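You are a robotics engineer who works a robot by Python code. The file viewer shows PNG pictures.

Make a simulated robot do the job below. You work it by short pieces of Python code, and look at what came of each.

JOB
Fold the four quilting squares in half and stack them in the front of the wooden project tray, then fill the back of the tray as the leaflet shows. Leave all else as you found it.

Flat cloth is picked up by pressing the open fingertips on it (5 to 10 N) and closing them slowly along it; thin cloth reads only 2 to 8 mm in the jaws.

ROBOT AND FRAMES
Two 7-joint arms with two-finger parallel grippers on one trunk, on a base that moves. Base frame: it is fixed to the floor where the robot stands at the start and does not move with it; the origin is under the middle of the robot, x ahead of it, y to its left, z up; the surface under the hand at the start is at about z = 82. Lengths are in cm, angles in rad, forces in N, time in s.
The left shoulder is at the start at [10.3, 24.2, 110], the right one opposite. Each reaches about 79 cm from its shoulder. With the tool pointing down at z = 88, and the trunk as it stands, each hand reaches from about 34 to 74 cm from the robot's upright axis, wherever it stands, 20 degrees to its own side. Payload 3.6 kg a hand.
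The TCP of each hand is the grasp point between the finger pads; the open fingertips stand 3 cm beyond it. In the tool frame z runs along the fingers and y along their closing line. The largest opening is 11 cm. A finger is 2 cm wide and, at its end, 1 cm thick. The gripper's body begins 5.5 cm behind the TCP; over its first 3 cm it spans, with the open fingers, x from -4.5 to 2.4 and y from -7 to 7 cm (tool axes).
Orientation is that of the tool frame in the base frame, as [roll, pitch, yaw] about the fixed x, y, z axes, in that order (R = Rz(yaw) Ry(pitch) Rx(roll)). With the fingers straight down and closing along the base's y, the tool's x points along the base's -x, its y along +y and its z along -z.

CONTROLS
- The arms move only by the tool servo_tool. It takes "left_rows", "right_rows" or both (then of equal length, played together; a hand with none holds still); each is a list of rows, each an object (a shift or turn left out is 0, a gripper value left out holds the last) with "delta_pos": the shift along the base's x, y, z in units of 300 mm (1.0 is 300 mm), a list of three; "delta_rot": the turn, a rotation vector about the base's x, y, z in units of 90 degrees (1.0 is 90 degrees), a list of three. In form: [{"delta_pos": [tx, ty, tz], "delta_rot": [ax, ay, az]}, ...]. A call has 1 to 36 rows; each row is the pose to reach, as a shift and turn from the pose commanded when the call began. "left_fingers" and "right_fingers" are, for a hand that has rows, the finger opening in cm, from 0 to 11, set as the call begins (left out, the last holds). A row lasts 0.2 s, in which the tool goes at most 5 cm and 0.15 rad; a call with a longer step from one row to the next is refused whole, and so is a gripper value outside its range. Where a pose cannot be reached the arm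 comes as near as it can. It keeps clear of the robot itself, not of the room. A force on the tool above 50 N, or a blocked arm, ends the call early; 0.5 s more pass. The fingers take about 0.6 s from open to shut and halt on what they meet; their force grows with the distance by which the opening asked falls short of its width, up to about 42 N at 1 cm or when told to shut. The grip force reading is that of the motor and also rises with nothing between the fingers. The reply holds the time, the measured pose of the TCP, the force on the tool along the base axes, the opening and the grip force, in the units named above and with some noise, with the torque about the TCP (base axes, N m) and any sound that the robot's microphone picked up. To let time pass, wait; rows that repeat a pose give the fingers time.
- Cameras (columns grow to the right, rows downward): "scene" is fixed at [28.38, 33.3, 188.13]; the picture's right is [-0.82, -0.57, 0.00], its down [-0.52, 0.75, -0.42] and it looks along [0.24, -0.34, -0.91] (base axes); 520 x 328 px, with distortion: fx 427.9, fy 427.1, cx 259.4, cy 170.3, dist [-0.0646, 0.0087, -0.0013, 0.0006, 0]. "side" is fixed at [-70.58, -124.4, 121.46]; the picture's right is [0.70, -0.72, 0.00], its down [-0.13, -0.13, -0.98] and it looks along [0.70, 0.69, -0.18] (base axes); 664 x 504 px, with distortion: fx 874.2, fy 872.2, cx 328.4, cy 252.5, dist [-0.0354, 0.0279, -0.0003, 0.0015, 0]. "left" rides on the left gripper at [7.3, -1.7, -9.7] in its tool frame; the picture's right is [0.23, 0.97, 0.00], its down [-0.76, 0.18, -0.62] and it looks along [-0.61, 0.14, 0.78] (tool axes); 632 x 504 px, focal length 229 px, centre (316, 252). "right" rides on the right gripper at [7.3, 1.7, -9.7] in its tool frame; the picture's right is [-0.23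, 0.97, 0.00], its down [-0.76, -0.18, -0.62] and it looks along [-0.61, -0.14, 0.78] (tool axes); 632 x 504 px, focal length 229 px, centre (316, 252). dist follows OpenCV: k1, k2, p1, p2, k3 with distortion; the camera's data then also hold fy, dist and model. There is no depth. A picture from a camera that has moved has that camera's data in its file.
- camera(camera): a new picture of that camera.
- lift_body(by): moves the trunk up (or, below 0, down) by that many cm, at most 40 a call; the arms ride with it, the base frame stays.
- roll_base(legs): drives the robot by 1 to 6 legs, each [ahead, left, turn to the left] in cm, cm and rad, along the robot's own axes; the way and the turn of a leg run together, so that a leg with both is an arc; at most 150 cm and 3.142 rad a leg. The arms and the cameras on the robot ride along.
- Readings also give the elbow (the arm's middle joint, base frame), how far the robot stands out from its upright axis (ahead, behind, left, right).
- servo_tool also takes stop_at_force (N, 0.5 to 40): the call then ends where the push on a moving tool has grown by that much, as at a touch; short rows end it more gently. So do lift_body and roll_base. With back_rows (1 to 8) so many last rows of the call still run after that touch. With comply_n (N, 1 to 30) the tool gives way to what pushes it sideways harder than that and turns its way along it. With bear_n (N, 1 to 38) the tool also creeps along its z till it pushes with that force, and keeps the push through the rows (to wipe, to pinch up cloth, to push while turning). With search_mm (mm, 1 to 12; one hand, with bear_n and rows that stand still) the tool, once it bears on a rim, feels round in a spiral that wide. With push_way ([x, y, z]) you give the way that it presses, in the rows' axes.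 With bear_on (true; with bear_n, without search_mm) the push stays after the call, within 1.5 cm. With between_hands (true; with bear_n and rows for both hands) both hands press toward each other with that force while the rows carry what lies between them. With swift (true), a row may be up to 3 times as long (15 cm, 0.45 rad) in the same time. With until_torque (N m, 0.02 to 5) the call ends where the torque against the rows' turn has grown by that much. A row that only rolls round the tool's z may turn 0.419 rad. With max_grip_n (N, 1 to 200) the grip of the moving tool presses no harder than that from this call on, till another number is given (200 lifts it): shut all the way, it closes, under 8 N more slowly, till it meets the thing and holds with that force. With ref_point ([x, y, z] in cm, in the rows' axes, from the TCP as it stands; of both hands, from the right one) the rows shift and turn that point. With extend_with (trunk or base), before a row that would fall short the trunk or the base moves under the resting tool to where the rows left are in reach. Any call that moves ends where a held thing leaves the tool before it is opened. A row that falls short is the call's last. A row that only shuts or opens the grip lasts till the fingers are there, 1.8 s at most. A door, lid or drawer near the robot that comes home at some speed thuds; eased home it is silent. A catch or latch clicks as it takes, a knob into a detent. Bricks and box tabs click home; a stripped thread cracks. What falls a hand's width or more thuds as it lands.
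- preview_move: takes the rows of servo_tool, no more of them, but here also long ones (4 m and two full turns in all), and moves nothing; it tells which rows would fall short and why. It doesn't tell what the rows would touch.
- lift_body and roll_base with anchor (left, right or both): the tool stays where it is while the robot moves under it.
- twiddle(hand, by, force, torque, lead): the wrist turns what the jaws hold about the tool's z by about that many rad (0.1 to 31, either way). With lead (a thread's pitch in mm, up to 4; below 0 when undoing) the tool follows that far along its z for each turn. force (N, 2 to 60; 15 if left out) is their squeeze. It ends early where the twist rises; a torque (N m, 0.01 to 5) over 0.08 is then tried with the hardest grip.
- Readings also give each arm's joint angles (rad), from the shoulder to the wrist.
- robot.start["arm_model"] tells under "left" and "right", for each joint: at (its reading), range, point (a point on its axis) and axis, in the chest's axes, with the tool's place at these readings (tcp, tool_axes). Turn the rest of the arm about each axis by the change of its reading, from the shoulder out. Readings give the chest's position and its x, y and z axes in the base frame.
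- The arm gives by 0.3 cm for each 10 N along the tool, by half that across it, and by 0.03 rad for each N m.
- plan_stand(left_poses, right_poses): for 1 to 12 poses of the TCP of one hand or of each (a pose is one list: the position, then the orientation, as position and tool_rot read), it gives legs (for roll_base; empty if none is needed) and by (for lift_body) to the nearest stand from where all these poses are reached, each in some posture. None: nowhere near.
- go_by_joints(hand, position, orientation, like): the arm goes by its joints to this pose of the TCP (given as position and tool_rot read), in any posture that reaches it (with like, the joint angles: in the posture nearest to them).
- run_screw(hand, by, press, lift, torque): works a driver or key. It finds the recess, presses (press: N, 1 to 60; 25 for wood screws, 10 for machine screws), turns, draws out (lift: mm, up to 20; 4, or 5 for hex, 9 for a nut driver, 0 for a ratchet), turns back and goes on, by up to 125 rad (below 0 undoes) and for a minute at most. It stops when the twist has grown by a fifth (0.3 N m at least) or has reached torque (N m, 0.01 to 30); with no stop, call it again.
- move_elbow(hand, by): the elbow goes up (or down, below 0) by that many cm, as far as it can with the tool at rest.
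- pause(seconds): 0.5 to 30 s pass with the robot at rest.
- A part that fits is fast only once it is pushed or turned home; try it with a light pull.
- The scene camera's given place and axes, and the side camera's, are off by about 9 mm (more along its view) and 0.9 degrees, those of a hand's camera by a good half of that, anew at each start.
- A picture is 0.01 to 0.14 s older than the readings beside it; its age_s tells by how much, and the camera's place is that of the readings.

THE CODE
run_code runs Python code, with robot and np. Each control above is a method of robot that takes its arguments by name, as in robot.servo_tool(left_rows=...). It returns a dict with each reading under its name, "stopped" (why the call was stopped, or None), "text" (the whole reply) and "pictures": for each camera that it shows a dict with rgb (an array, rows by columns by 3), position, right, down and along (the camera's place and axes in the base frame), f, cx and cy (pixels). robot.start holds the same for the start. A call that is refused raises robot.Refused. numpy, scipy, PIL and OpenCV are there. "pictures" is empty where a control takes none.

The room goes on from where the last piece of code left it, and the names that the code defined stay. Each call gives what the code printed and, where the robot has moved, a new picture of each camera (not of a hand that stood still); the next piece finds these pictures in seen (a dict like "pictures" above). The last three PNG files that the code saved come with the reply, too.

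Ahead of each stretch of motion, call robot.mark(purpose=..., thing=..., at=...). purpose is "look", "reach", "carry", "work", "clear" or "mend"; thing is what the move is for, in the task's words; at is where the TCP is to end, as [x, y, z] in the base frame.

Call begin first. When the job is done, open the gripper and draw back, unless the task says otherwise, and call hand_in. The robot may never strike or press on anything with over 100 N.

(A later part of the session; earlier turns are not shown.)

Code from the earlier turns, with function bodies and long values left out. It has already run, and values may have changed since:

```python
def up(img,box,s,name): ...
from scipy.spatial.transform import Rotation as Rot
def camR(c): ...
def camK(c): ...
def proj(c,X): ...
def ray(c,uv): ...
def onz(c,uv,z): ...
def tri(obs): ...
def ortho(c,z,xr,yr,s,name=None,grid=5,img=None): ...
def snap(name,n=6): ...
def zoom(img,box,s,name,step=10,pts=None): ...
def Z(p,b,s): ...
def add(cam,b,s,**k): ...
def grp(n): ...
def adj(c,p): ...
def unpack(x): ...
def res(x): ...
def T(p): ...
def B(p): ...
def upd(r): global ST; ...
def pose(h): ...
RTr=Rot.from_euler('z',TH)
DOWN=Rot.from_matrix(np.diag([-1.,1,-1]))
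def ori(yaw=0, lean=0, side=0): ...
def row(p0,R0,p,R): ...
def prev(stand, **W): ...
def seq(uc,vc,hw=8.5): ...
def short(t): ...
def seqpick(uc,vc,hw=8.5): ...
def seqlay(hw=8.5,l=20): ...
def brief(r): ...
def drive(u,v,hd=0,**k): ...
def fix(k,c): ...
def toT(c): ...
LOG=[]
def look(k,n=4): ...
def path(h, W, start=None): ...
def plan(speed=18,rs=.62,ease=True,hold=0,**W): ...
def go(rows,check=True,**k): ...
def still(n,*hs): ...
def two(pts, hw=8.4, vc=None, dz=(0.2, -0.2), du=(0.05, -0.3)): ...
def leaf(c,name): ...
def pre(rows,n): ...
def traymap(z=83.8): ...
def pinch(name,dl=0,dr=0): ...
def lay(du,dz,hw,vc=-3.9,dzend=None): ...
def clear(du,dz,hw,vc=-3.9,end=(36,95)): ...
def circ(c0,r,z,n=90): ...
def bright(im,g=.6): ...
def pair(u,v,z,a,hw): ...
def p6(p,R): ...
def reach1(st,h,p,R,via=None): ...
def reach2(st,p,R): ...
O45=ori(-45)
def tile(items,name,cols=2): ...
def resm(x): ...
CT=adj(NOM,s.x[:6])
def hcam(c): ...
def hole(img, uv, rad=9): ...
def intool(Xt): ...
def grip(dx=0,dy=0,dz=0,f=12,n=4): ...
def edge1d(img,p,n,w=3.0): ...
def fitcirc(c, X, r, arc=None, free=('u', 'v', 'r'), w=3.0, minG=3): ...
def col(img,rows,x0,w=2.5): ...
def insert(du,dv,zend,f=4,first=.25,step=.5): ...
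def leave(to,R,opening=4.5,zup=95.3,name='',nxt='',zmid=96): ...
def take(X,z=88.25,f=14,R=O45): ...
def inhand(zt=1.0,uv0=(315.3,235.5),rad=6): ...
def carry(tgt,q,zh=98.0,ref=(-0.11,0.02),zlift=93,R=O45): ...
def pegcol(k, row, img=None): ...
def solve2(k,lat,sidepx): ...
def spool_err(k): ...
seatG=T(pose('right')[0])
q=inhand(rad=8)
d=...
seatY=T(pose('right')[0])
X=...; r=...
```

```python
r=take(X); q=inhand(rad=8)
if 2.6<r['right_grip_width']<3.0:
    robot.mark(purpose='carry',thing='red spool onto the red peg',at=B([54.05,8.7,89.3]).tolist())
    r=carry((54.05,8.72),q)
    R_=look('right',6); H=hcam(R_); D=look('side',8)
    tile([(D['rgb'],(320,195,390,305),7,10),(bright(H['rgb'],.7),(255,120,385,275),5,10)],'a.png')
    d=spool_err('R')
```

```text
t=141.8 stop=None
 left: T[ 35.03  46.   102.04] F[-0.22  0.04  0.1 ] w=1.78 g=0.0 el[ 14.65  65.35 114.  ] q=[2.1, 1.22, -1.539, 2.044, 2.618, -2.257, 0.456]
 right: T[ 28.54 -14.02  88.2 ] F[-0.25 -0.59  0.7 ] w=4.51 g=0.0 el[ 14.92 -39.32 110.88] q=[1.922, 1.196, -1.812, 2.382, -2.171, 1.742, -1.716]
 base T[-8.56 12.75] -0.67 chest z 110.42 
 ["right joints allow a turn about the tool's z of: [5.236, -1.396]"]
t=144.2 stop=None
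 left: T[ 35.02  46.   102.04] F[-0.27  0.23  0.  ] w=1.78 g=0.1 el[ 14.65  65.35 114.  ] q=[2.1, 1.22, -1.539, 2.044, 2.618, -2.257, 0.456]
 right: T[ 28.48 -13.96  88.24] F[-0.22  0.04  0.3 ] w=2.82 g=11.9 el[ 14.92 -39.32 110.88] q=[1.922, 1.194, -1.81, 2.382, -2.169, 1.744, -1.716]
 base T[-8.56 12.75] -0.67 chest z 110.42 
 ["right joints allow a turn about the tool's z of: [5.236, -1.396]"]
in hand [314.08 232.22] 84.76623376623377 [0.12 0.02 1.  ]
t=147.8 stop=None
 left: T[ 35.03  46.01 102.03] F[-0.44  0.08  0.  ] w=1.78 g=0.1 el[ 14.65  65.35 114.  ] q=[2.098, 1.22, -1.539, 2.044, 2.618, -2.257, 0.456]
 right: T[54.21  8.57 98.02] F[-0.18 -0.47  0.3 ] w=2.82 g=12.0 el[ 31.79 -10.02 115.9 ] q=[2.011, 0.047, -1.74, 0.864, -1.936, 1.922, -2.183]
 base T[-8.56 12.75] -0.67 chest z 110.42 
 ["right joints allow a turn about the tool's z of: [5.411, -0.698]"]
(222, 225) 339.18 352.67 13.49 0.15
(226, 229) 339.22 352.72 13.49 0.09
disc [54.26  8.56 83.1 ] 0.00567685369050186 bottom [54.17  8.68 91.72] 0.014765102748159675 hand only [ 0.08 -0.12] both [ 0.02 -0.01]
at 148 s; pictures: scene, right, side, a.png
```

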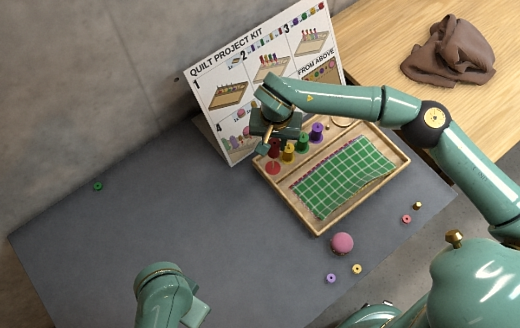

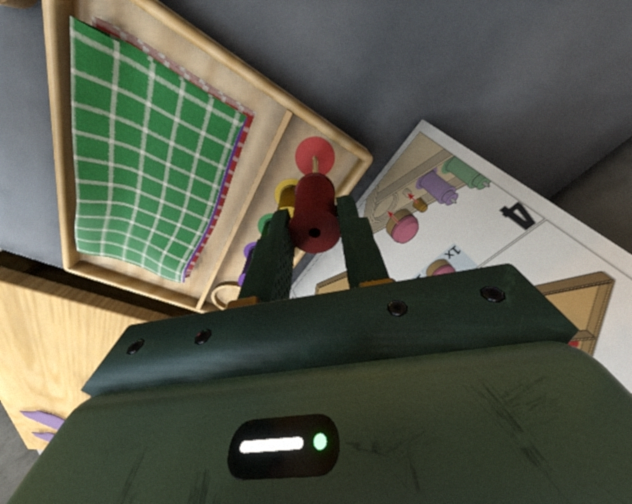

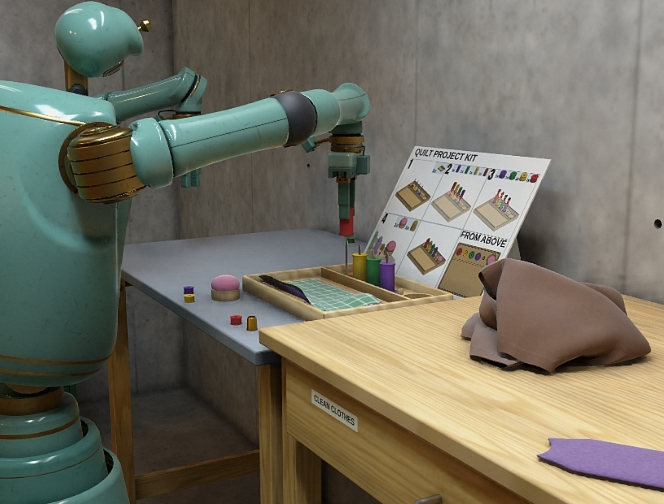

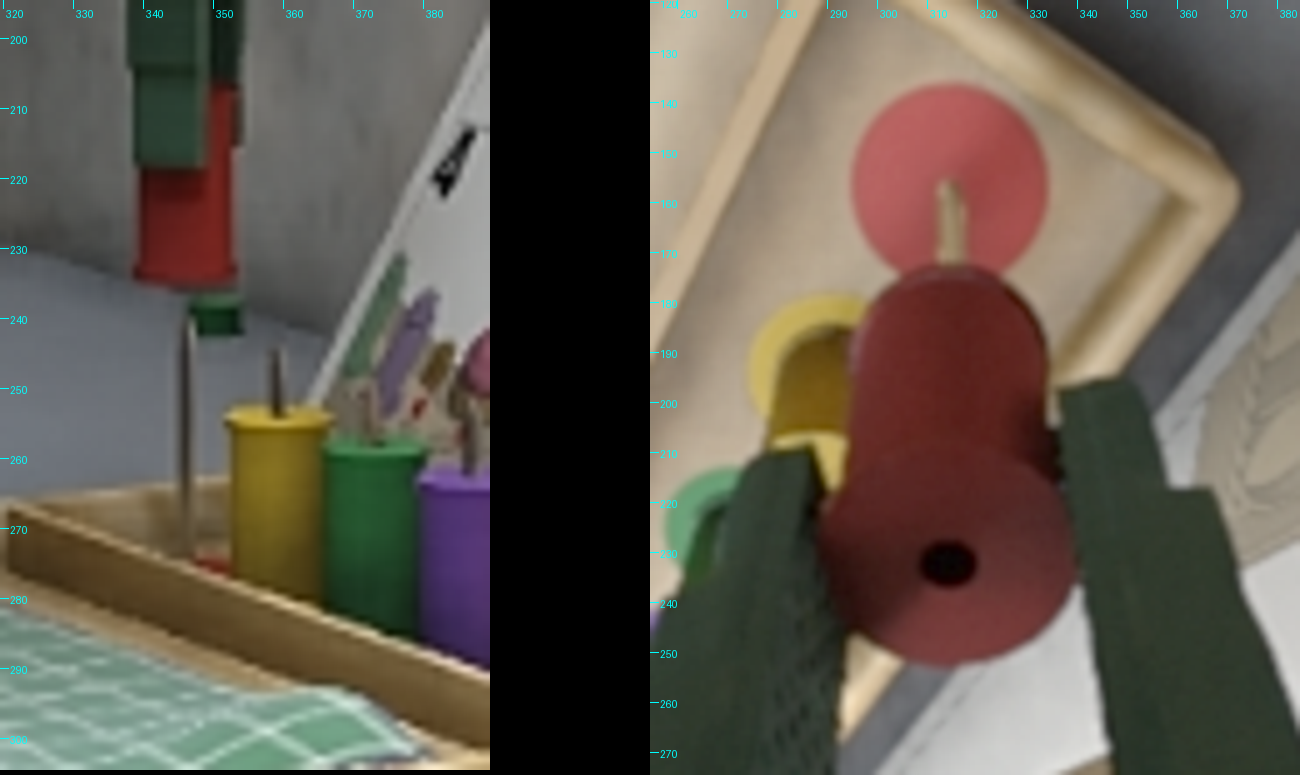

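```python
r=insert(d[0],d[1],89.2); seatR=T(pose('right')[0])
if seatR[2]<89.6:
    look('right')
    r=leave((22.9,16.05,88),O45,opening=4.0,name='red spool',nxt='purple bobbin',zmid=93)
    R_=look('right'); H=hcam(R_); D=look('side')
    uv0=proj(H,[22.9,16.05,83]); uv,a=hole(H['rgb'],uv0,7); X=onz(H,uv,83.0); print(uv0,uv,X)
    Xc,rr,E,e=fitcirc(H,X,1.03,[(90,90)]); print(Xc,rr,e)
    tile([(D['rgb'],(160,240,230,310),8,10),(bright(H['rgb'],.7),(270,150,360,240),6,10,E)],'a.png')
```

```text
t=152.1 stop=None
 left: T[ 35.03  46.03 102.03] F[-0.32  0.01  0.  ] w=1.78 g=0.0 el[ 14.65  65.35 114.  ] q=[2.1, 1.22, -1.539, 2.044, 2.618, -2.257, 0.456]
 right: T[54.25  8.53 89.25] F[1.61 2.02 2.  ] w=2.82 g=11.5 el[ 32.36 -10.58 110.99] q=[1.854, 0.063, -1.749, 0.906, -1.967, 1.751, -2.075]
 base T[-8.56 12.75] -0.67 chest z 110.42 
 ["right joints allow a turn about the tool's z of: [5.236, -0.873]"]
t=154.1 stop=None
 left: T[ 35.03  46.02 102.02] F[-0.22  0.04  0.  ] w=1.78 g=0.1 el[ 14.65  65.35 114.  ] q=[2.098, 1.22, -1.539, 2.044, 2.618, -2.257, 0.456]
 right: T[54.21  8.45 95.22] F[-0.15 -0.56  0.  ] w=4.02 g=0.0 el[ 32.02 -10.48 114.49] q=[1.967, 0.061, -1.752, 0.895, -1.929, 1.857, -2.136]
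 base T[-8.56 12.75] -0.67 chest z 110.42 
 ["right joints allow a turn about the tool's z of: [5.411, -0.873]"]
t=156.5 stop=None
 left: T[ 35.02  46.01 102.04] F[-0.34  0.11  0.  ] w=1.78 g=0.1 el[ 14.67  65.28 113.91] q=[2.103, 1.22, -1.539, 2.044, 2.621, -2.26, 0.457]
 right: T[22.89 16.06 88.  ] F[-0.49  0.27  0.8 ] w=4.02 g=0.1 el[ 32.45 -11.2  109.11] q=[1.787, 0.084, -1.655, 2.1, -2.203, 1.82, -0.92]
 base T[-8.56 12.75] -0.67 chest z 110.31 
 ["right joints allow a turn about the tool's z of: [4.363, -0.698]"]
[314.71 201.69] [313.64 200.14] [22.78 16.11 83.  ]
[22.8  16.08 83.  ] 0.9991055780190984 0.007301474929692853
at 156 s; pictures: scene, right, side, a.png
```

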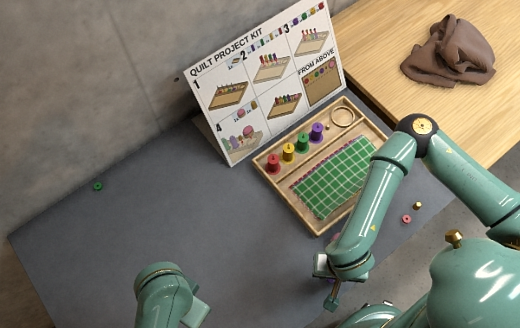

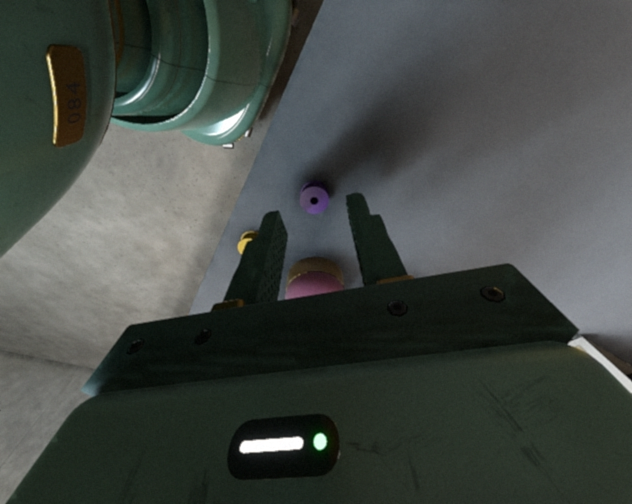

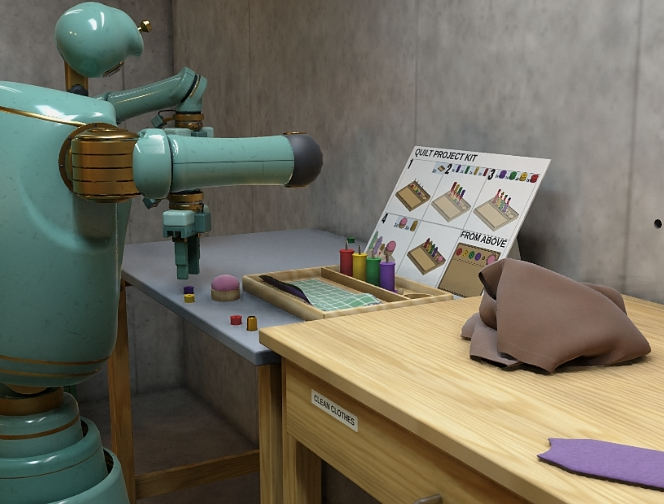

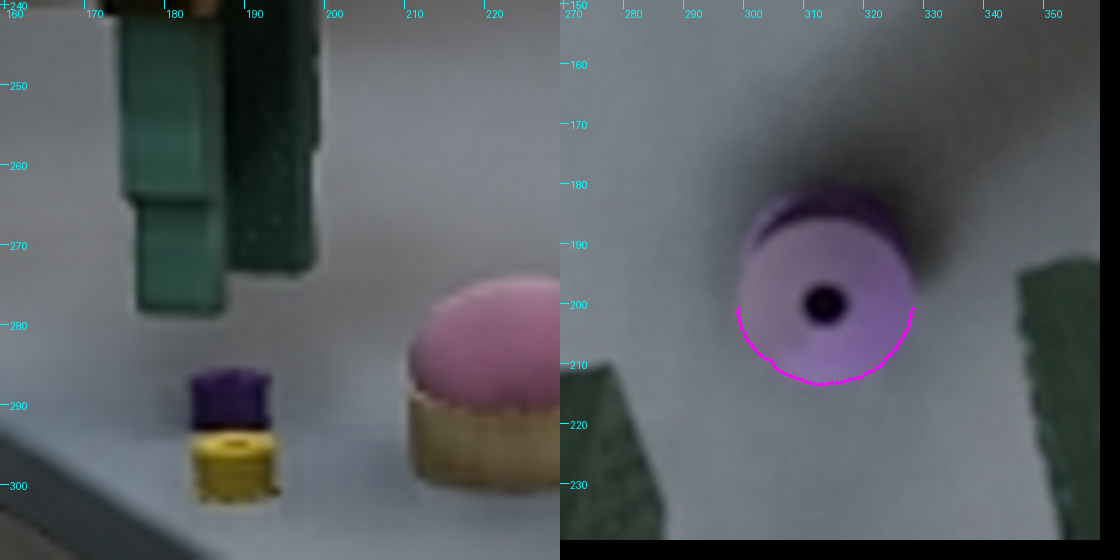

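```python
r=take(Xc,z=85.1,f=12); zg=T(pose('right')[0])[2]
q=inhand(zt=zg-82.97,uv0=proj(CT,[0,0,2.15]),rad=7)
if 1.7<r['right_grip_width']<2.2:
    robot.mark(purpose='carry',thing='purple bobbin onto the purple spool',at=B([54,-6.14,91.7]).tolist())
    p=T(pose('right')[0]); off=T(O45.apply([q[0]+.11,q[1]-.02,0])); e=np.array([54.0-off[0],-6.14-off[1],94.7])
    r=go(plan(speed=18,right=[((p[0],p[1],89.5),None),((30,12,94),None),((49,-4,96.2),None),(e,O45)]))
    R_=look('right',6); H=hcam(R_); D=look('side',8)
    tile([(D['rgb'],(350,215,420,305),8,10),(bright(H['rgb'],.7),(265,140,365,260),6,10)],'a.png')
```

```text
t=157.6 stop=None
 left: T[ 35.02  46.01 102.03] F[-0.15  0.16  0.2 ] w=1.78 g=0.1 el[ 14.64  65.37 113.89] q=[2.103, 1.22, -1.539, 2.044, 2.621, -2.26, 0.457]
 right: T[22.79 16.08 85.06] F[-0.14 -0.25  0.9 ] w=4.02 g=0.2 el[ 32.31 -11.09 107.32] q=[1.737, 0.08, -1.717, 2.087, -2.255, 1.773, -0.899]
 base T[-8.56 12.75] -0.67 chest z 110.31 
 ["right joints allow a turn about the tool's z of: [4.363, -0.698]"]
t=160.2 stop=None
 left: T[ 35.02  46.02 102.03] F[-0.25  0.14  0.1 ] w=1.78 g=0.0 el[ 14.64  65.37 113.89] q=[2.103, 1.22, -1.539, 2.044, 2.621, -2.26, 0.457]
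 right: T[22.86 16.12 85.14] F[-0.16 -0.15  0.5 ] w=1.89 g=10.5 el[ 32.38 -11.01 107.5 ] q=[1.742, 0.077, -1.717, 2.082, -2.25, 1.777, -0.902]
 base T[-8.56 12.75] -0.67 chest z 110.31 
 ["right joints allow a turn about the tool's z of: [4.363, -0.698]"]
in hand [313.56 223.49] 66.05448717948718 [-0.02 -0.06  2.17]
t=163.7 stop=None
 left: T[ 35.03  46.   102.04] F[-0.19 -0.06 -0.2 ] w=1.78 g=0.0 el[ 14.64  65.37 113.89] q=[2.101, 1.22, -1.539, 2.044, 2.621, -2.26, 0.457]
 right: T[54.09 -6.21 94.62] F[-0.55 -0.26  0.5 ] w=1.89 g=10.7 el[ 30.02 -22.31 114.61] q=[1.988, 0.445, -1.78, 1.164, -1.946, 1.838, -2.25]
 base T[-8.56 12.75] -0.67 chest z 110.32 
 ["right joints allow a turn about the tool's z of: [5.585, -0.698]"]
at 164 s; pictures: scene, right, side, a.png
```

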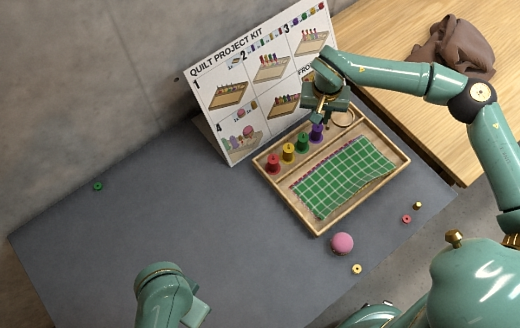

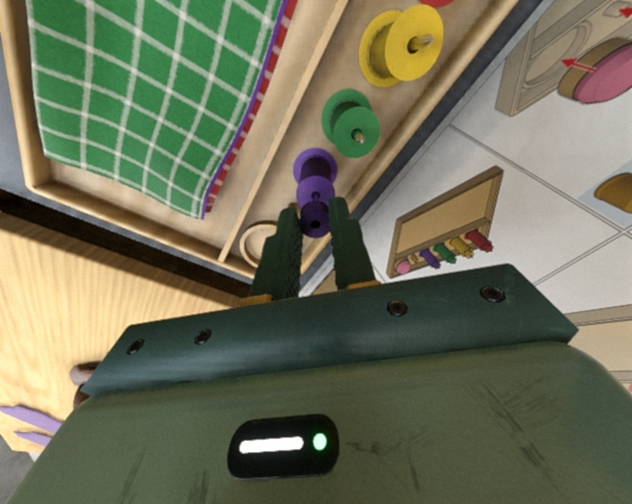

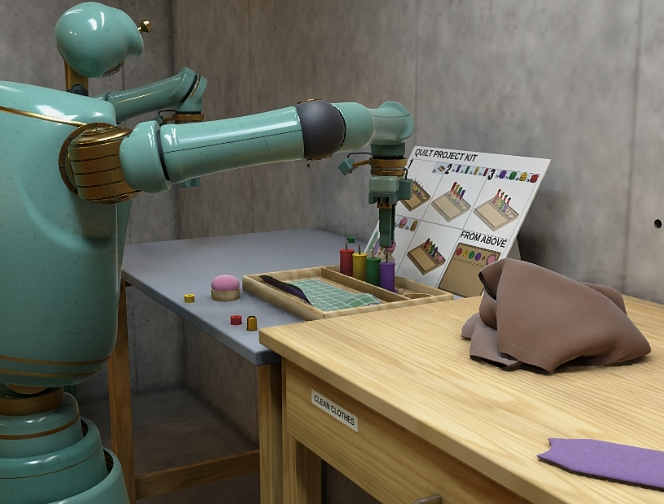

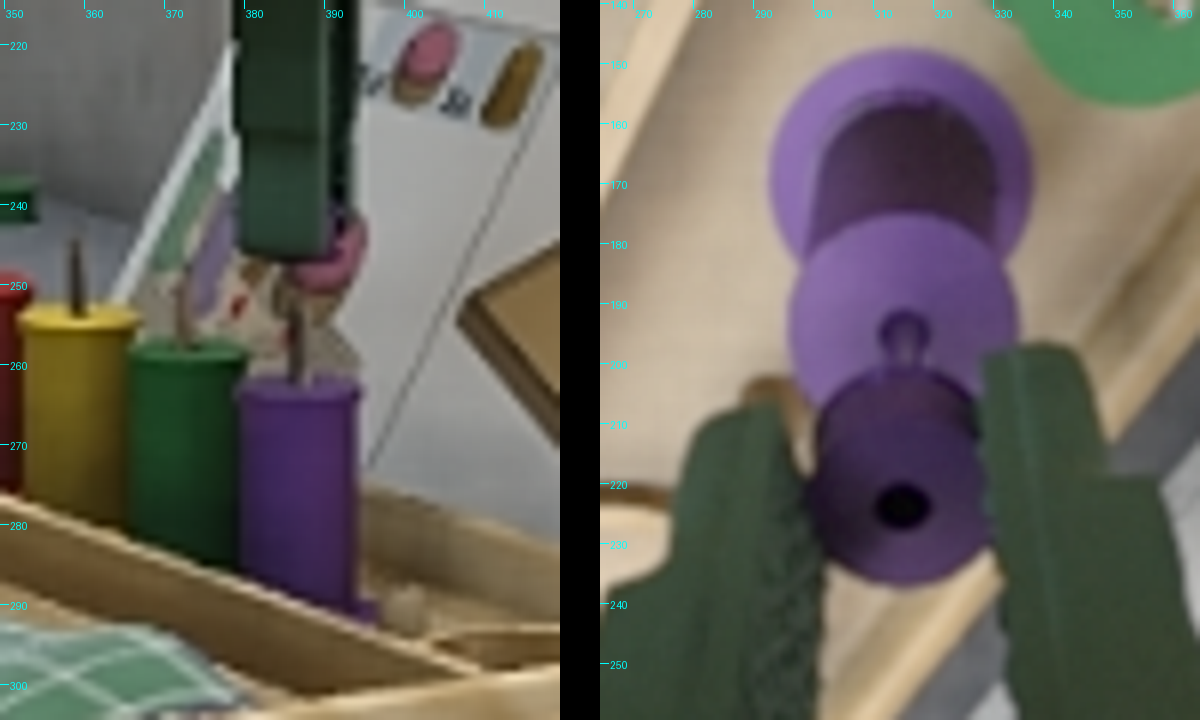

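```python
def fingers_col(img,Xtip):
    u0,v0=proj(D,Xtip); v0=int(v0); rows=(v0-12,v0-8)
    a=np.asarray(img,float)[rows[0]:rows[1]+1].mean(0).mean(1)
    l=col(img,rows,u0-9,3); rr=col(img,rows,u0+5.5,3); return l,rr,np.mean(rows),u0
for c in LOG:
    if c['name']=='side' and c['st']['time_s']>100:
        p=T(c['st']['right_position'])
        if p[0]>50:
            l,rr,rw,u0=fingers_col(c['rgb'],p-[0,0,3]); print(c['st']['time_s'],p,c['st']['right_grip_width'],round(l,2),round(rr,2),'centre-told',round((l+rr)/2-u0,2))
def bob_err(k,zt,R=O45):
    p=T(pose('right')[0])
    q=inhand(zt=zt,uv0=proj(CT,[0,0,zt]),rad=7); Xb=p+T(pose('right')[1].apply(q))
    Xs,rr,E1,e=fitcirc(H,(p[0],p[1],88.3),1.44,[(270,100)],free=('u','v'),w=4)
    Xd,rr,E2,e2=fitcirc(H,(p[0]+.1,p[1]-.1,83.1),2.03,[(270,100)],free=('u','v'),w=4)
    l,r2,rw,u0=fingers_col(D['rgb'],p-[0,0,3]); Xf=p-[0,0,1.5]
    cb=(l+r2)/2+proj(D,Xf+T(pose('right')[1].apply([q[0],q[1],0])))[0]-proj(D,Xf)[0]
    sp=pegcol(k,rw)-cb
    print('bobbin',Xb,'spool top',Xs,e,'disc',Xd,e2,'side px',sp); 
    d1=solve2(k,(Xs-Xb)[:2],sp); d2=solve2(k,(Xd-Xb)[:2],sp); print('hand only',(Xs-Xb)[:2],'both',d1,d2); return d1,d2
d1,d2=bob_err('P',2.17)
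```

```text
101.5 [53.83 -6.05 98.01] 2.82 377.07 393.65 centre-told -3.24
116.9 [54.01 -1.25 98.  ] 2.79 363.92 380.13 centre-told -3.43
131.7 [54.19  3.52 97.94] 2.82 351.6 367.23 centre-told -3.66
147.8 [54.21  8.57 98.02] 2.82 338.49 354.01 centre-told -3.59
163.7 [54.09 -6.21 94.62] 1.89 379.24 393.53 centre-told -3.61
in hand [313.93 224.2 ] 66.78289473684211 [-0.07 -0.05  2.17]
bobbin [54.11 -6.29 92.45] spool top [54.15 -6.26 88.3 ] 0.009739508605171365 disc [54.13 -6.35 83.1 ] 0.0037022289946062603 side px 0.39071539539537525
hand only [0.04 0.03] both [ 0.07 -0.02] [ 0.03 -0.08]
at 164 s; pictures: none, as the robot has not moved
```

```python
d=(d1+d2)/2
r=insert(d[0],d[1],91.6,f=3,step=.4); sb=T(pose('right')[0])
if sb[2]<92.0:
    look('right')
    r=leave((20.6,9.65,88),O45,opening=3.3,zup=95.2,name='purple bobbin',nxt='yellow bobbin',zmid=93.5)
    R_=look('right'); H=hcam(R_)
    uv0=proj(H,[20.6,9.65,83]); uv,a=hole(H['rgb'],uv0,7); X=onz(H,uv,83.0); print(uv0,uv,X)
    Xc,rr,E,e=fitcirc(H,X,1.0,[(90,90)]); print(Xc,rr,e)
```

```text
t=165.9 stop=None
 left: T[ 35.03  46.   102.03] F[-0.1  -0.03  0.  ] w=1.78 g=0.1 el[ 14.64  65.37 113.89] q=[2.101, 1.22, -1.539, 2.044, 2.621, -2.26, 0.457]
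 right: T[54.17 -6.17 91.58] F[ 0.04 -0.51  0.4 ] w=1.89 g=10.8 el[ 30.25 -22.34 113.01] q=[1.93, 0.447, -1.778, 1.169, -1.957, 1.777, -2.215]
 base T[-8.56 12.75] -0.67 chest z 110.32 
 ["right joints allow a turn about the tool's z of: [5.585, -0.698]"]
t=167.5 stop=None
 left: T[ 35.03  46.01 102.02] F[-0.25  0.14  0.  ] w=1.78 g=0.0 el[ 14.64  65.37 113.89] q=[2.101, 1.22, -1.539, 2.044, 2.621, -2.258, 0.457]
 right: T[54.16 -6.17 95.25] F[-0.36 -0.21  0.4 ] w=3.29 g=0.1 el[ 29.97 -22.19 115.02] q=[2.002, 0.44, -1.785, 1.157, -1.937, 1.845, -2.257]
 base T[-8.56 12.75] -0.67 chest z 110.32 
 ["right joints allow a turn about the tool's z of: [5.585, -0.698]"]
t=170.1 stop=None
 left: T[ 35.03  46.   102.04] F[-0.22  0.04  0.1 ] w=1.78 g=0.0 el[ 14.64  65.38 114.01] q=[2.1, 1.22, -1.539, 2.044, 2.618, -2.257, 0.456]
 right: T[20.56  9.59 87.99] F[0.16 0.15 0.7 ] w=3.29 g=0.0 el[ 31.8  -17.   108.78] q=[1.775, 0.269, -1.663, 2.353, -2.25, 1.843, -0.86]
 base T[-8.56 12.75] -0.67 chest z 110.4 
 ["right joints allow a turn about the tool's z of: [4.363, 0.0]"]
[315.29 200.97] [315.64 200.62] [20.61  9.69 83.  ]
[20.62  9.66 83.  ] 1.0198354529201978 0.004257824924427278
at 170 s; pictures: scene, right, side
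```

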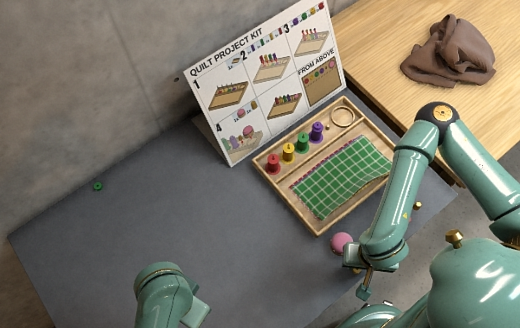

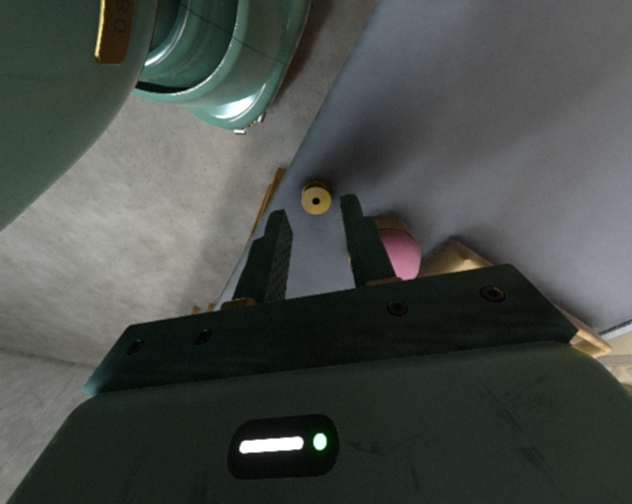

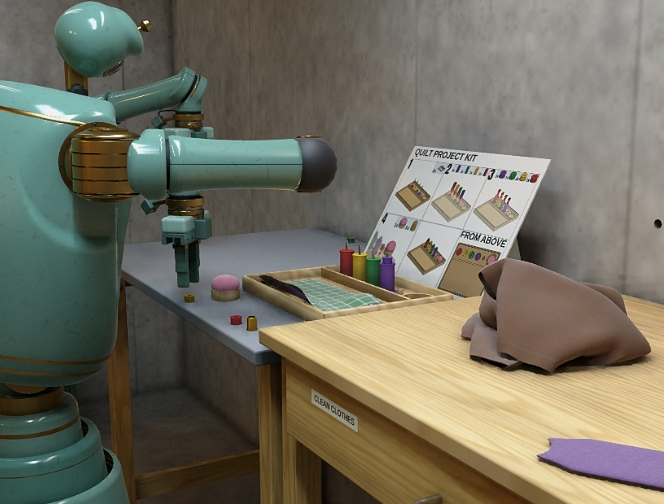

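```python
r=take(Xc,z=85.1,f=12); zg=T(pose('right')[0])[2]; zt=zg-82.97
q=inhand(zt=zt,uv0=proj(CT,[0,0,2.15]),rad=7)
if 1.7<r['right_grip_width']<2.2:
    robot.mark(purpose='carry',thing='yellow bobbin onto the yellow spool',at=B([54.15,3.75,91.6]).tolist())
    p=T(pose('right')[0]); off=T(O45.apply([q[0],q[1],0])); e=np.array([54.17-off[0],3.73-off[1],94.7])
    r=go(plan(speed=18,right=[((p[0]+.3,p[1],90.5),None),((28,8.3,94),None),((49,4.6,96.2),None),(e,O45)]))
    R_=look('right',6); H=hcam(R_); D=look('side',8)
    tile([(D['rgb'],(335,215,405,305),8,10),(bright(H['rgb'],.7),(265,140,365,260),6,10)],'a.png')
    d1,d2=bob_err('Y',zt)
```

```text
t=171.3 stop=None
 left: T[ 35.02  46.02 102.03] F[-0.32  0.01  0.1 ] w=1.78 g=0.0 el[ 14.64  65.38 114.01] q=[2.1, 1.22, -1.539, 2.044, 2.618, -2.257, 0.456]
 right: T[20.57  9.69 85.13] F[-0.29 -0.08  0.4 ] w=3.29 g=0.1 el[ 31.76 -16.82 107.1 ] q=[1.726, 0.262, -1.737, 2.327, -2.314, 1.803, -0.841]
 base T[-8.56 12.75] -0.67 chest z 110.4 
 ["right joints allow a turn about the tool's z of: [4.363, -0.175]"]
t=173.5 stop=None
 left: T[ 35.02  46.01 102.03] F[-0.32  0.01  0.2 ] w=1.78 g=0.1 el[ 14.64  65.38 114.01] q=[2.1, 1.22, -1.539, 2.044, 2.618, -2.257, 0.456]
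 right: T[20.58  9.67 85.11] F[ 0.06 -0.19  0.4 ] w=1.86 g=11.9 el[ 31.76 -16.82 107.1 ] q=[1.726, 0.264, -1.738, 2.328, -2.316, 1.799, -0.841]
 base T[-8.56 12.75] -0.67 chest z 110.4 
 ["right joints allow a turn about the tool's z of: [4.363, -0.175]"]
in hand [313.4  222.34] 66.57954545454545 [ 0.08 -0.04  2.14]
t=176.9 stop=None
 left: T[ 35.03  46.01 102.03] F[-0.34  0.11  0.1 ] w=1.78 g=0.1 el[ 14.65  65.36 113.9 ] q=[2.103, 1.22, -1.539, 2.044, 2.621, -2.26, 0.457]
 right: T[54.33  3.69 94.69] F[-0.25 -0.59  0.5 ] w=1.86 g=10.6 el[ 31.87 -14.67 114.5 ] q=[1.972, 0.194, -1.765, 1.007, -1.927, 1.845, -2.159]
 base T[-8.56 12.75] -0.67 chest z 110.31 
 ["right joints allow a turn about the tool's z of: [5.411, -0.873]"]
in hand [313.8  222.63] 64.24587912087912 [ 0.05 -0.02  2.14]
bobbin [54.27  3.71 92.55] spool top [54.23  3.68 88.3 ] 0.010136993500974856 disc [54.2   3.66 83.1 ] 0.007622492443706497 side px 0.08549742265915938
hand only [-0.04 -0.03] both [-0.02 -0.07] [-0.04 -0.1 ]
at 177 s; pictures: scene, right, side, a.png
```

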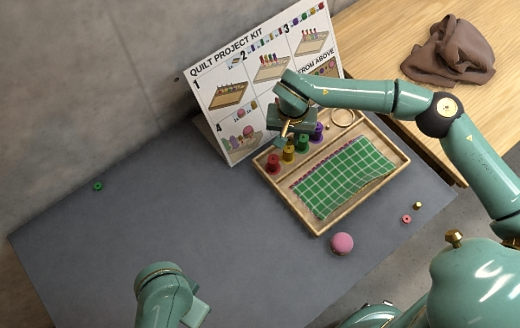

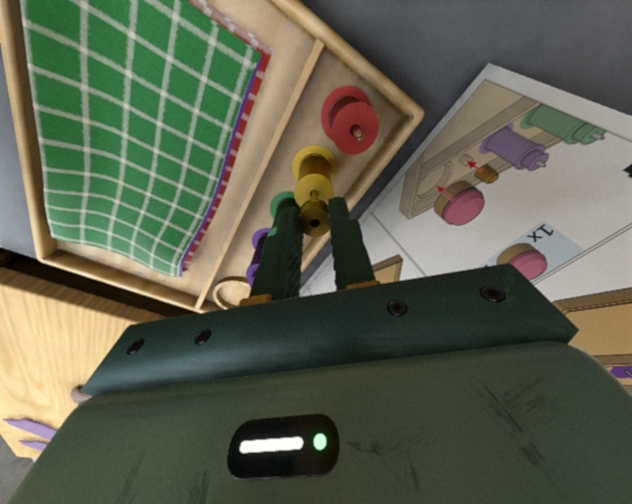

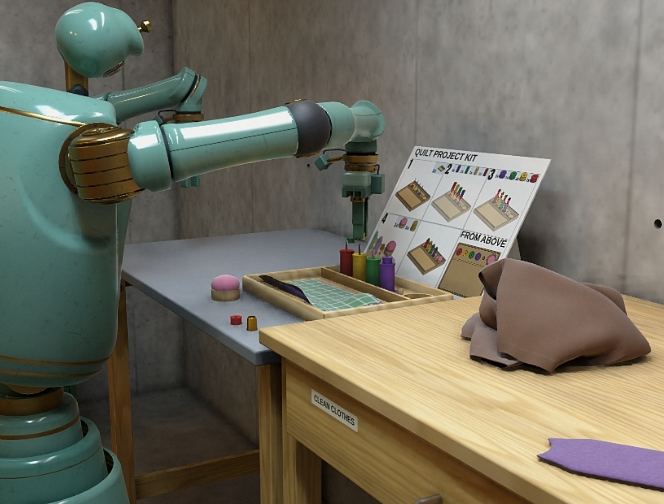

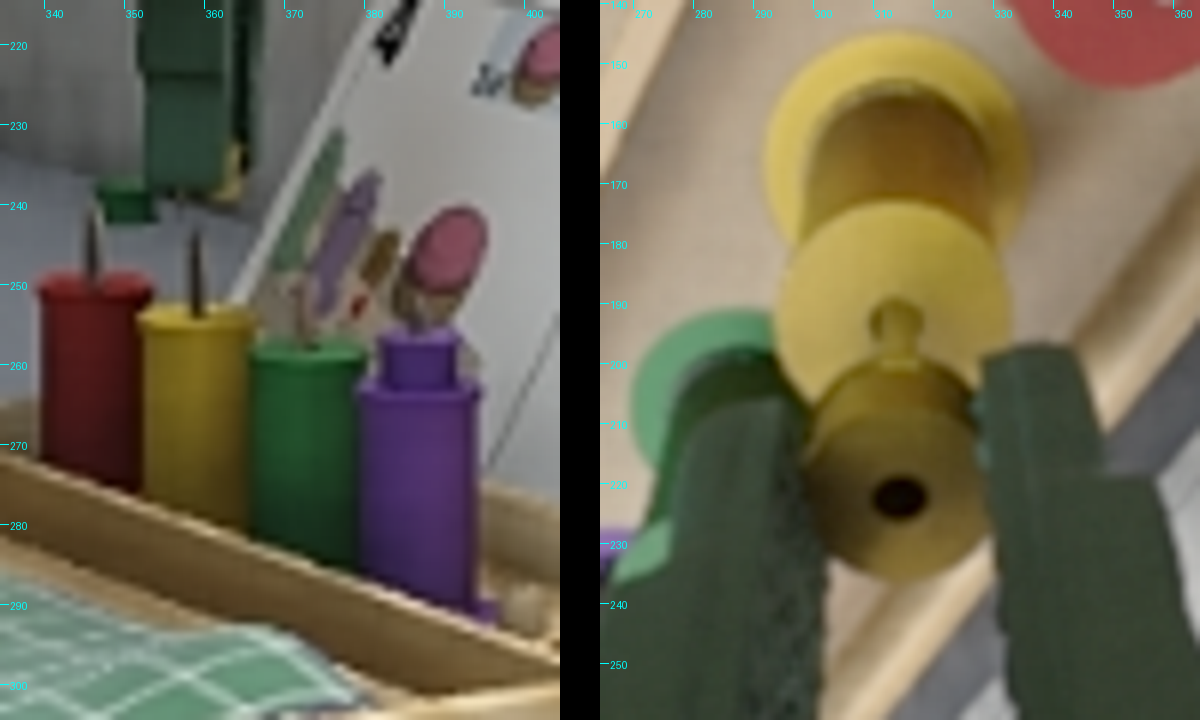

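```python
d=(d1+d2)/2
r=insert(d[0],d[1],91.55,f=3,step=.4); sb=T(pose('right')[0])
if sb[2]<92.0:
    look('right')
    r=leave(None,None,opening=3.3,zup=96,name='yellow bobbin')
S=look('scene'); print('green bobbin',onz(S,hole(S['rgb'],(97,185.3),3)[0],83.31))
def oriL(yaw,lean):  # lean in the tool's own x-z plane, then yaw (table frame)
    return RTr*Rot.from_euler('z',yaw,degrees=True)*Rot.from_euler('y',-lean,degrees=True)*DOWN
def reach3(st,yaw,lean):
    Q=Rot.from_euler('z',st[2],degrees=True); R=oriL(yaw,lean); a=T(R.apply([0,0,1])); tip=np.array([78.3,48,82.9])
    t=prev(st,right=[(tip-3*a+[-8,0,9],R),(tip-3*a+[0,0,3],R),(tip-3*a,R)])
    return 'ok' if 'every row' in t else short(t)[:170]
for st in [(-1,45,15),(-1,42,25),(-1,35,30)]:
    for yaw,lean in [(0,25),(-10,25),(0,35),(-10,35)]: print(st,yaw,lean,reach3(st,yaw,lean))
```

```text
t=179.3 stop=None
 left: T[ 35.03  46.01 102.03] F[-0.22  0.04  0.1 ] w=1.78 g=0.0 el[ 14.65  65.36 113.9 ] q=[2.103, 1.22, -1.539, 2.044, 2.621, -2.26, 0.457]
 right: T[54.25  3.63 91.58] F[-0.36 -0.21  0.7 ] w=1.86 g=11.8 el[ 32.09 -14.95 112.71] q=[1.916, 0.201, -1.766, 1.025, -1.941, 1.785, -2.119]
 base T[-8.56 12.75] -0.67 chest z 110.31 
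 ["right joints allow a turn about the tool's z of: [5.411, -0.873]"]
t=181.1 stop=None
 left: T[ 35.03  46.   102.02] F[-0.34  0.11  0.  ] w=1.78 g=0.1 el[ 14.65  65.36 113.9 ] q=[2.103, 1.22, -1.539, 2.044, 2.621, -2.26, 0.457]
 right: T[54.29  3.57 96.  ] F[-0.29 -0.08  0.2 ] w=3.25 g=0.1 el[ 31.77 -14.6  115.3 ] q=[2.0, 0.194, -1.773, 1.004, -1.913, 1.864, -2.173]
 base T[-8.56 12.75] -0.67 chest z 110.31 
 ["right joints allow a turn about the tool's z of: [5.411, -0.873]"]
green bobbin [77.77 47.97 83.31]
(-1, 45, 15) 0 25 ok
(-1, 45, 15) -10 25 ok
(-1, 45, 15) 0 35 ok
(-1, 45, 15) -10 35 ok
(-1, 42, 25) 0 25 ok
(-1, 42, 25) -10 25 ok
(-1, 42, 25) 0 35 ok
(-1, 42, 25) -10 35 ok
(-1, 35, 30) 0 25 ok
(-1, 35, 30) -10 25 ok
(-1, 35, 30) 0 35 ok
(-1, 35, 30) -10 35 ok
at 181 s; pictures: scene, right, side
```

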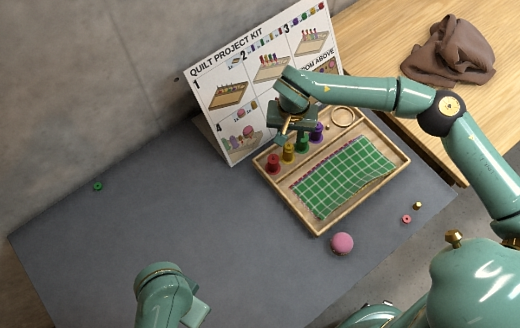

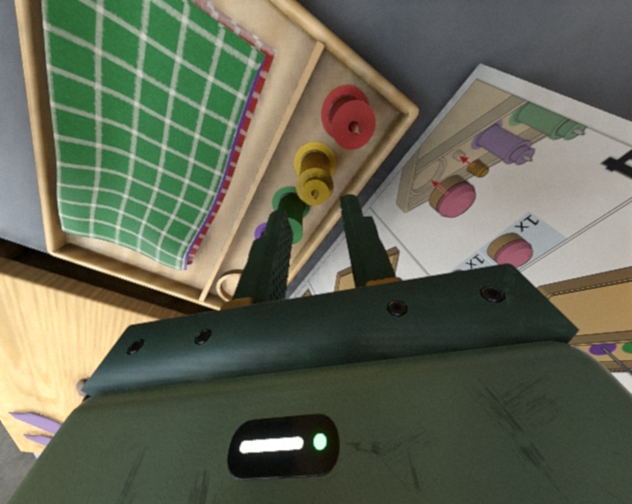

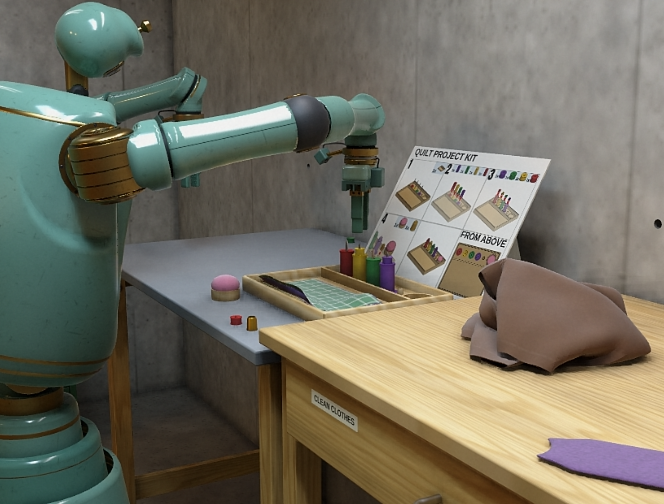

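```python
print(reach3((-2.5,41,21),0,25))
OL=oriL(0,25)
robot.mark(purpose='reach',thing='green bobbin',at=B([77.6,47.8,85.1]).tolist())
r=drive(-1.8,42,22)
r=go(plan(speed=18,right=[((72,49.5,92.5),oriL(-2,20)),((77.5,47.85,88),OL)]),right_fingers=3.6)
R_=look('right'); H=hcam(R_)
uv0=proj(H,[78.3,47.85,83]); uv,a=hole(H['rgb'],uv0,8); X=onz(H,uv,83.0); print(uv0,uv,X)
Xc,rr,E,e=fitcirc(H,X,1.0,[(90,90)]); print(Xc,rr,e)
D=look('side'); tile([(D['rgb'],(315,195,385,265),8,10),(bright(H['rgb'],.7),(270,150,360,260),6,10,E)],'a.png')
```

```text
ok
t=184.0 stop=None
 left: T[ 26.12  89.77 102.04] F[-0.34  0.11  0.  ] w=1.78 g=0.1 el[ -0.04  99.86 113.91] q=[2.103, 1.22, -1.539, 2.044, 2.621, -2.26, 0.457]
 right: T[60.1  57.91 95.99] F[-0.26 -0.18  0.5 ] w=3.25 g=0.0 el[ 46.23  32.52 115.29] q=[2.0, 0.192, -1.773, 1.004, -1.913, 1.864, -2.173]
 base T[-1.85 42.53] 22.02 chest z 110.3 
 []
t=186.2 stop=None
 left: T[ 26.13  89.81 102.03] F[-0.22  0.04  0.  ] w=1.78 g=0.2 el[ -0.04  99.86 113.91] q=[2.103, 1.22, -1.539, 2.044, 2.621, -2.26, 0.457]
 right: T[77.45 47.84 87.97] F[-0.14 -0.25  0.2 ] w=3.55 g=0.1 el[ 47.44  29.42 109.51] q=[1.819, 0.297, -1.843, 0.733, -2.072, 1.309, -2.601]
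 base T[-1.85 42.53] 22.02 chest z 110.3 
 ["right joints allow a turn about the tool's z of: [5.76, -0.349]"]
[309.98 184.13] [317.63 186.08] [78.64 48.29 83.  ]
[78.62 48.32 83.  ] 0.9823639571383271 0.008381382240533641
at 186 s; pictures: scene, right, left, side, a.png
```

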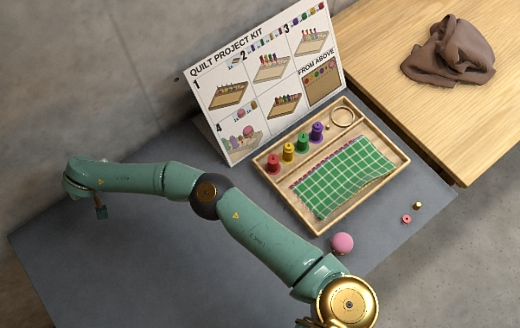

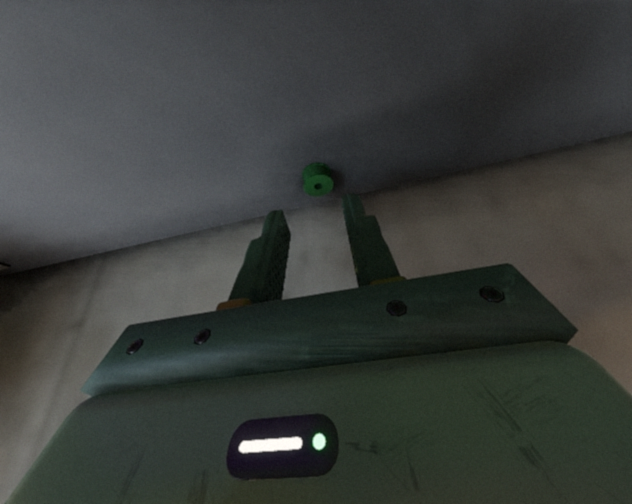

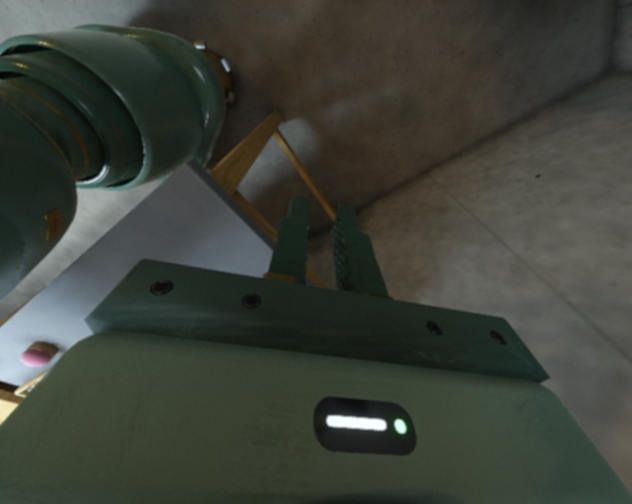

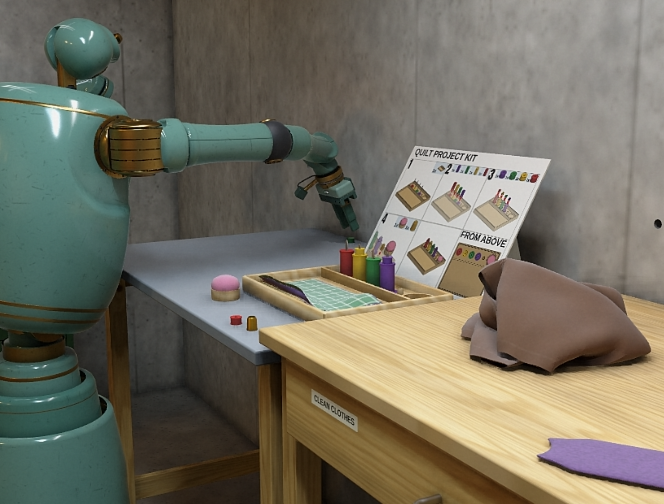

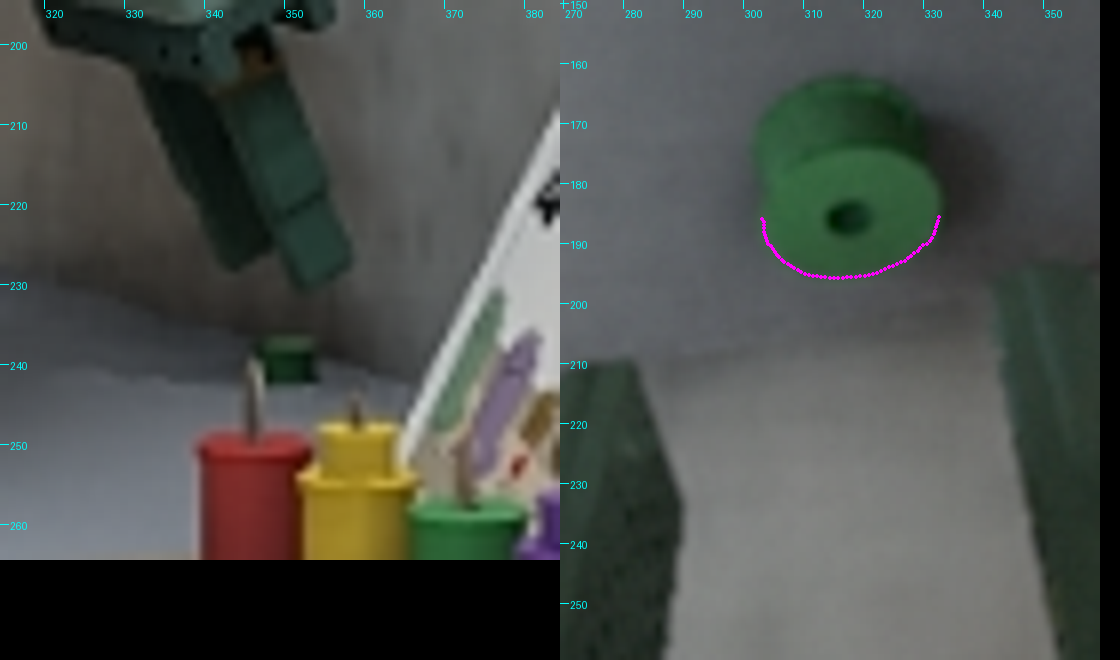

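```python
r=go(plan(speed=6,right=[((77.95,48.32,86.6),OL),((77.95,48.32,85.15),OL)]),stop_at_force=4)
R_=look('right'); H=hcam(R_); p=T(pose('right')[0])
uv,a=hole(H['rgb'],proj(H,[78.65,48.32,83]),8); X=onz(H,uv,83.0); print(uv,X,intool(X))
if abs(intool(X)[1])<.5 and r['stopped'] is None:
    r=grip(0,intool(X)[1] if abs(intool(X)[1])>.15 else 0,0,f=14,n=5)
    R_=look('right'); H=hcam(R_); uv,a=hole(H['rgb'],proj(H,[78.65,48.32,83]),7); X=onz(H,uv,83.0); qG=intool(X); print(uv,X,qG)
    zoom(bright(H['rgb'],.6),(270,170,360,260),7,'a.png',10)
```

```text
t=188.0 stop=None
 left: T[ 26.13  89.81 102.02] F[-0.34  0.11  0.  ] w=1.78 g=0.1 el[ -0.04  99.86 113.91] q=[2.103, 1.22, -1.539, 2.044, 2.621, -2.26, 0.457]
 right: T[77.98 48.37 85.14] F[-0.16 -0.15  0.5 ] w=3.55 g=0.1 el[ 46.83  31.53 107.4 ] q=[1.751, 0.227, -1.827, 0.59, -2.053, 1.255, -2.641]
 base T[-1.85 42.53] 22.02 chest z 110.3 
 ["right joints allow a turn about the tool's z of: [5.76, -0.349]"]
[312.45 215.76] [78.38 48.39 83.  ] [0.54 0.02 2.11]
t=190.3 stop=None
 left: T[ 26.11  89.8  102.02] F[-0.38 -0.11  0.1 ] w=1.78 g=0.1 el[ -0.04  99.86 113.91] q=[2.103, 1.22, -1.539, 2.044, 2.621, -2.26, 0.457]
 right: T[77.93 48.36 85.18] F[0.1  0.03 1.4 ] w=1.83 g=11.5 el[ 46.84  31.55 107.49] q=[1.751, 0.227, -1.829, 0.59, -2.051, 1.258, -2.644]
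 base T[-1.85 42.53] 22.02 chest z 110.3 
 ["right joints allow a turn about the tool's z of: [5.76, -0.349]"]
[313.54 215.98] [78.42 48.42 83.  ] [0.47 0.07 2.19]
at 190 s; pictures: scene, right, side, a.png
```

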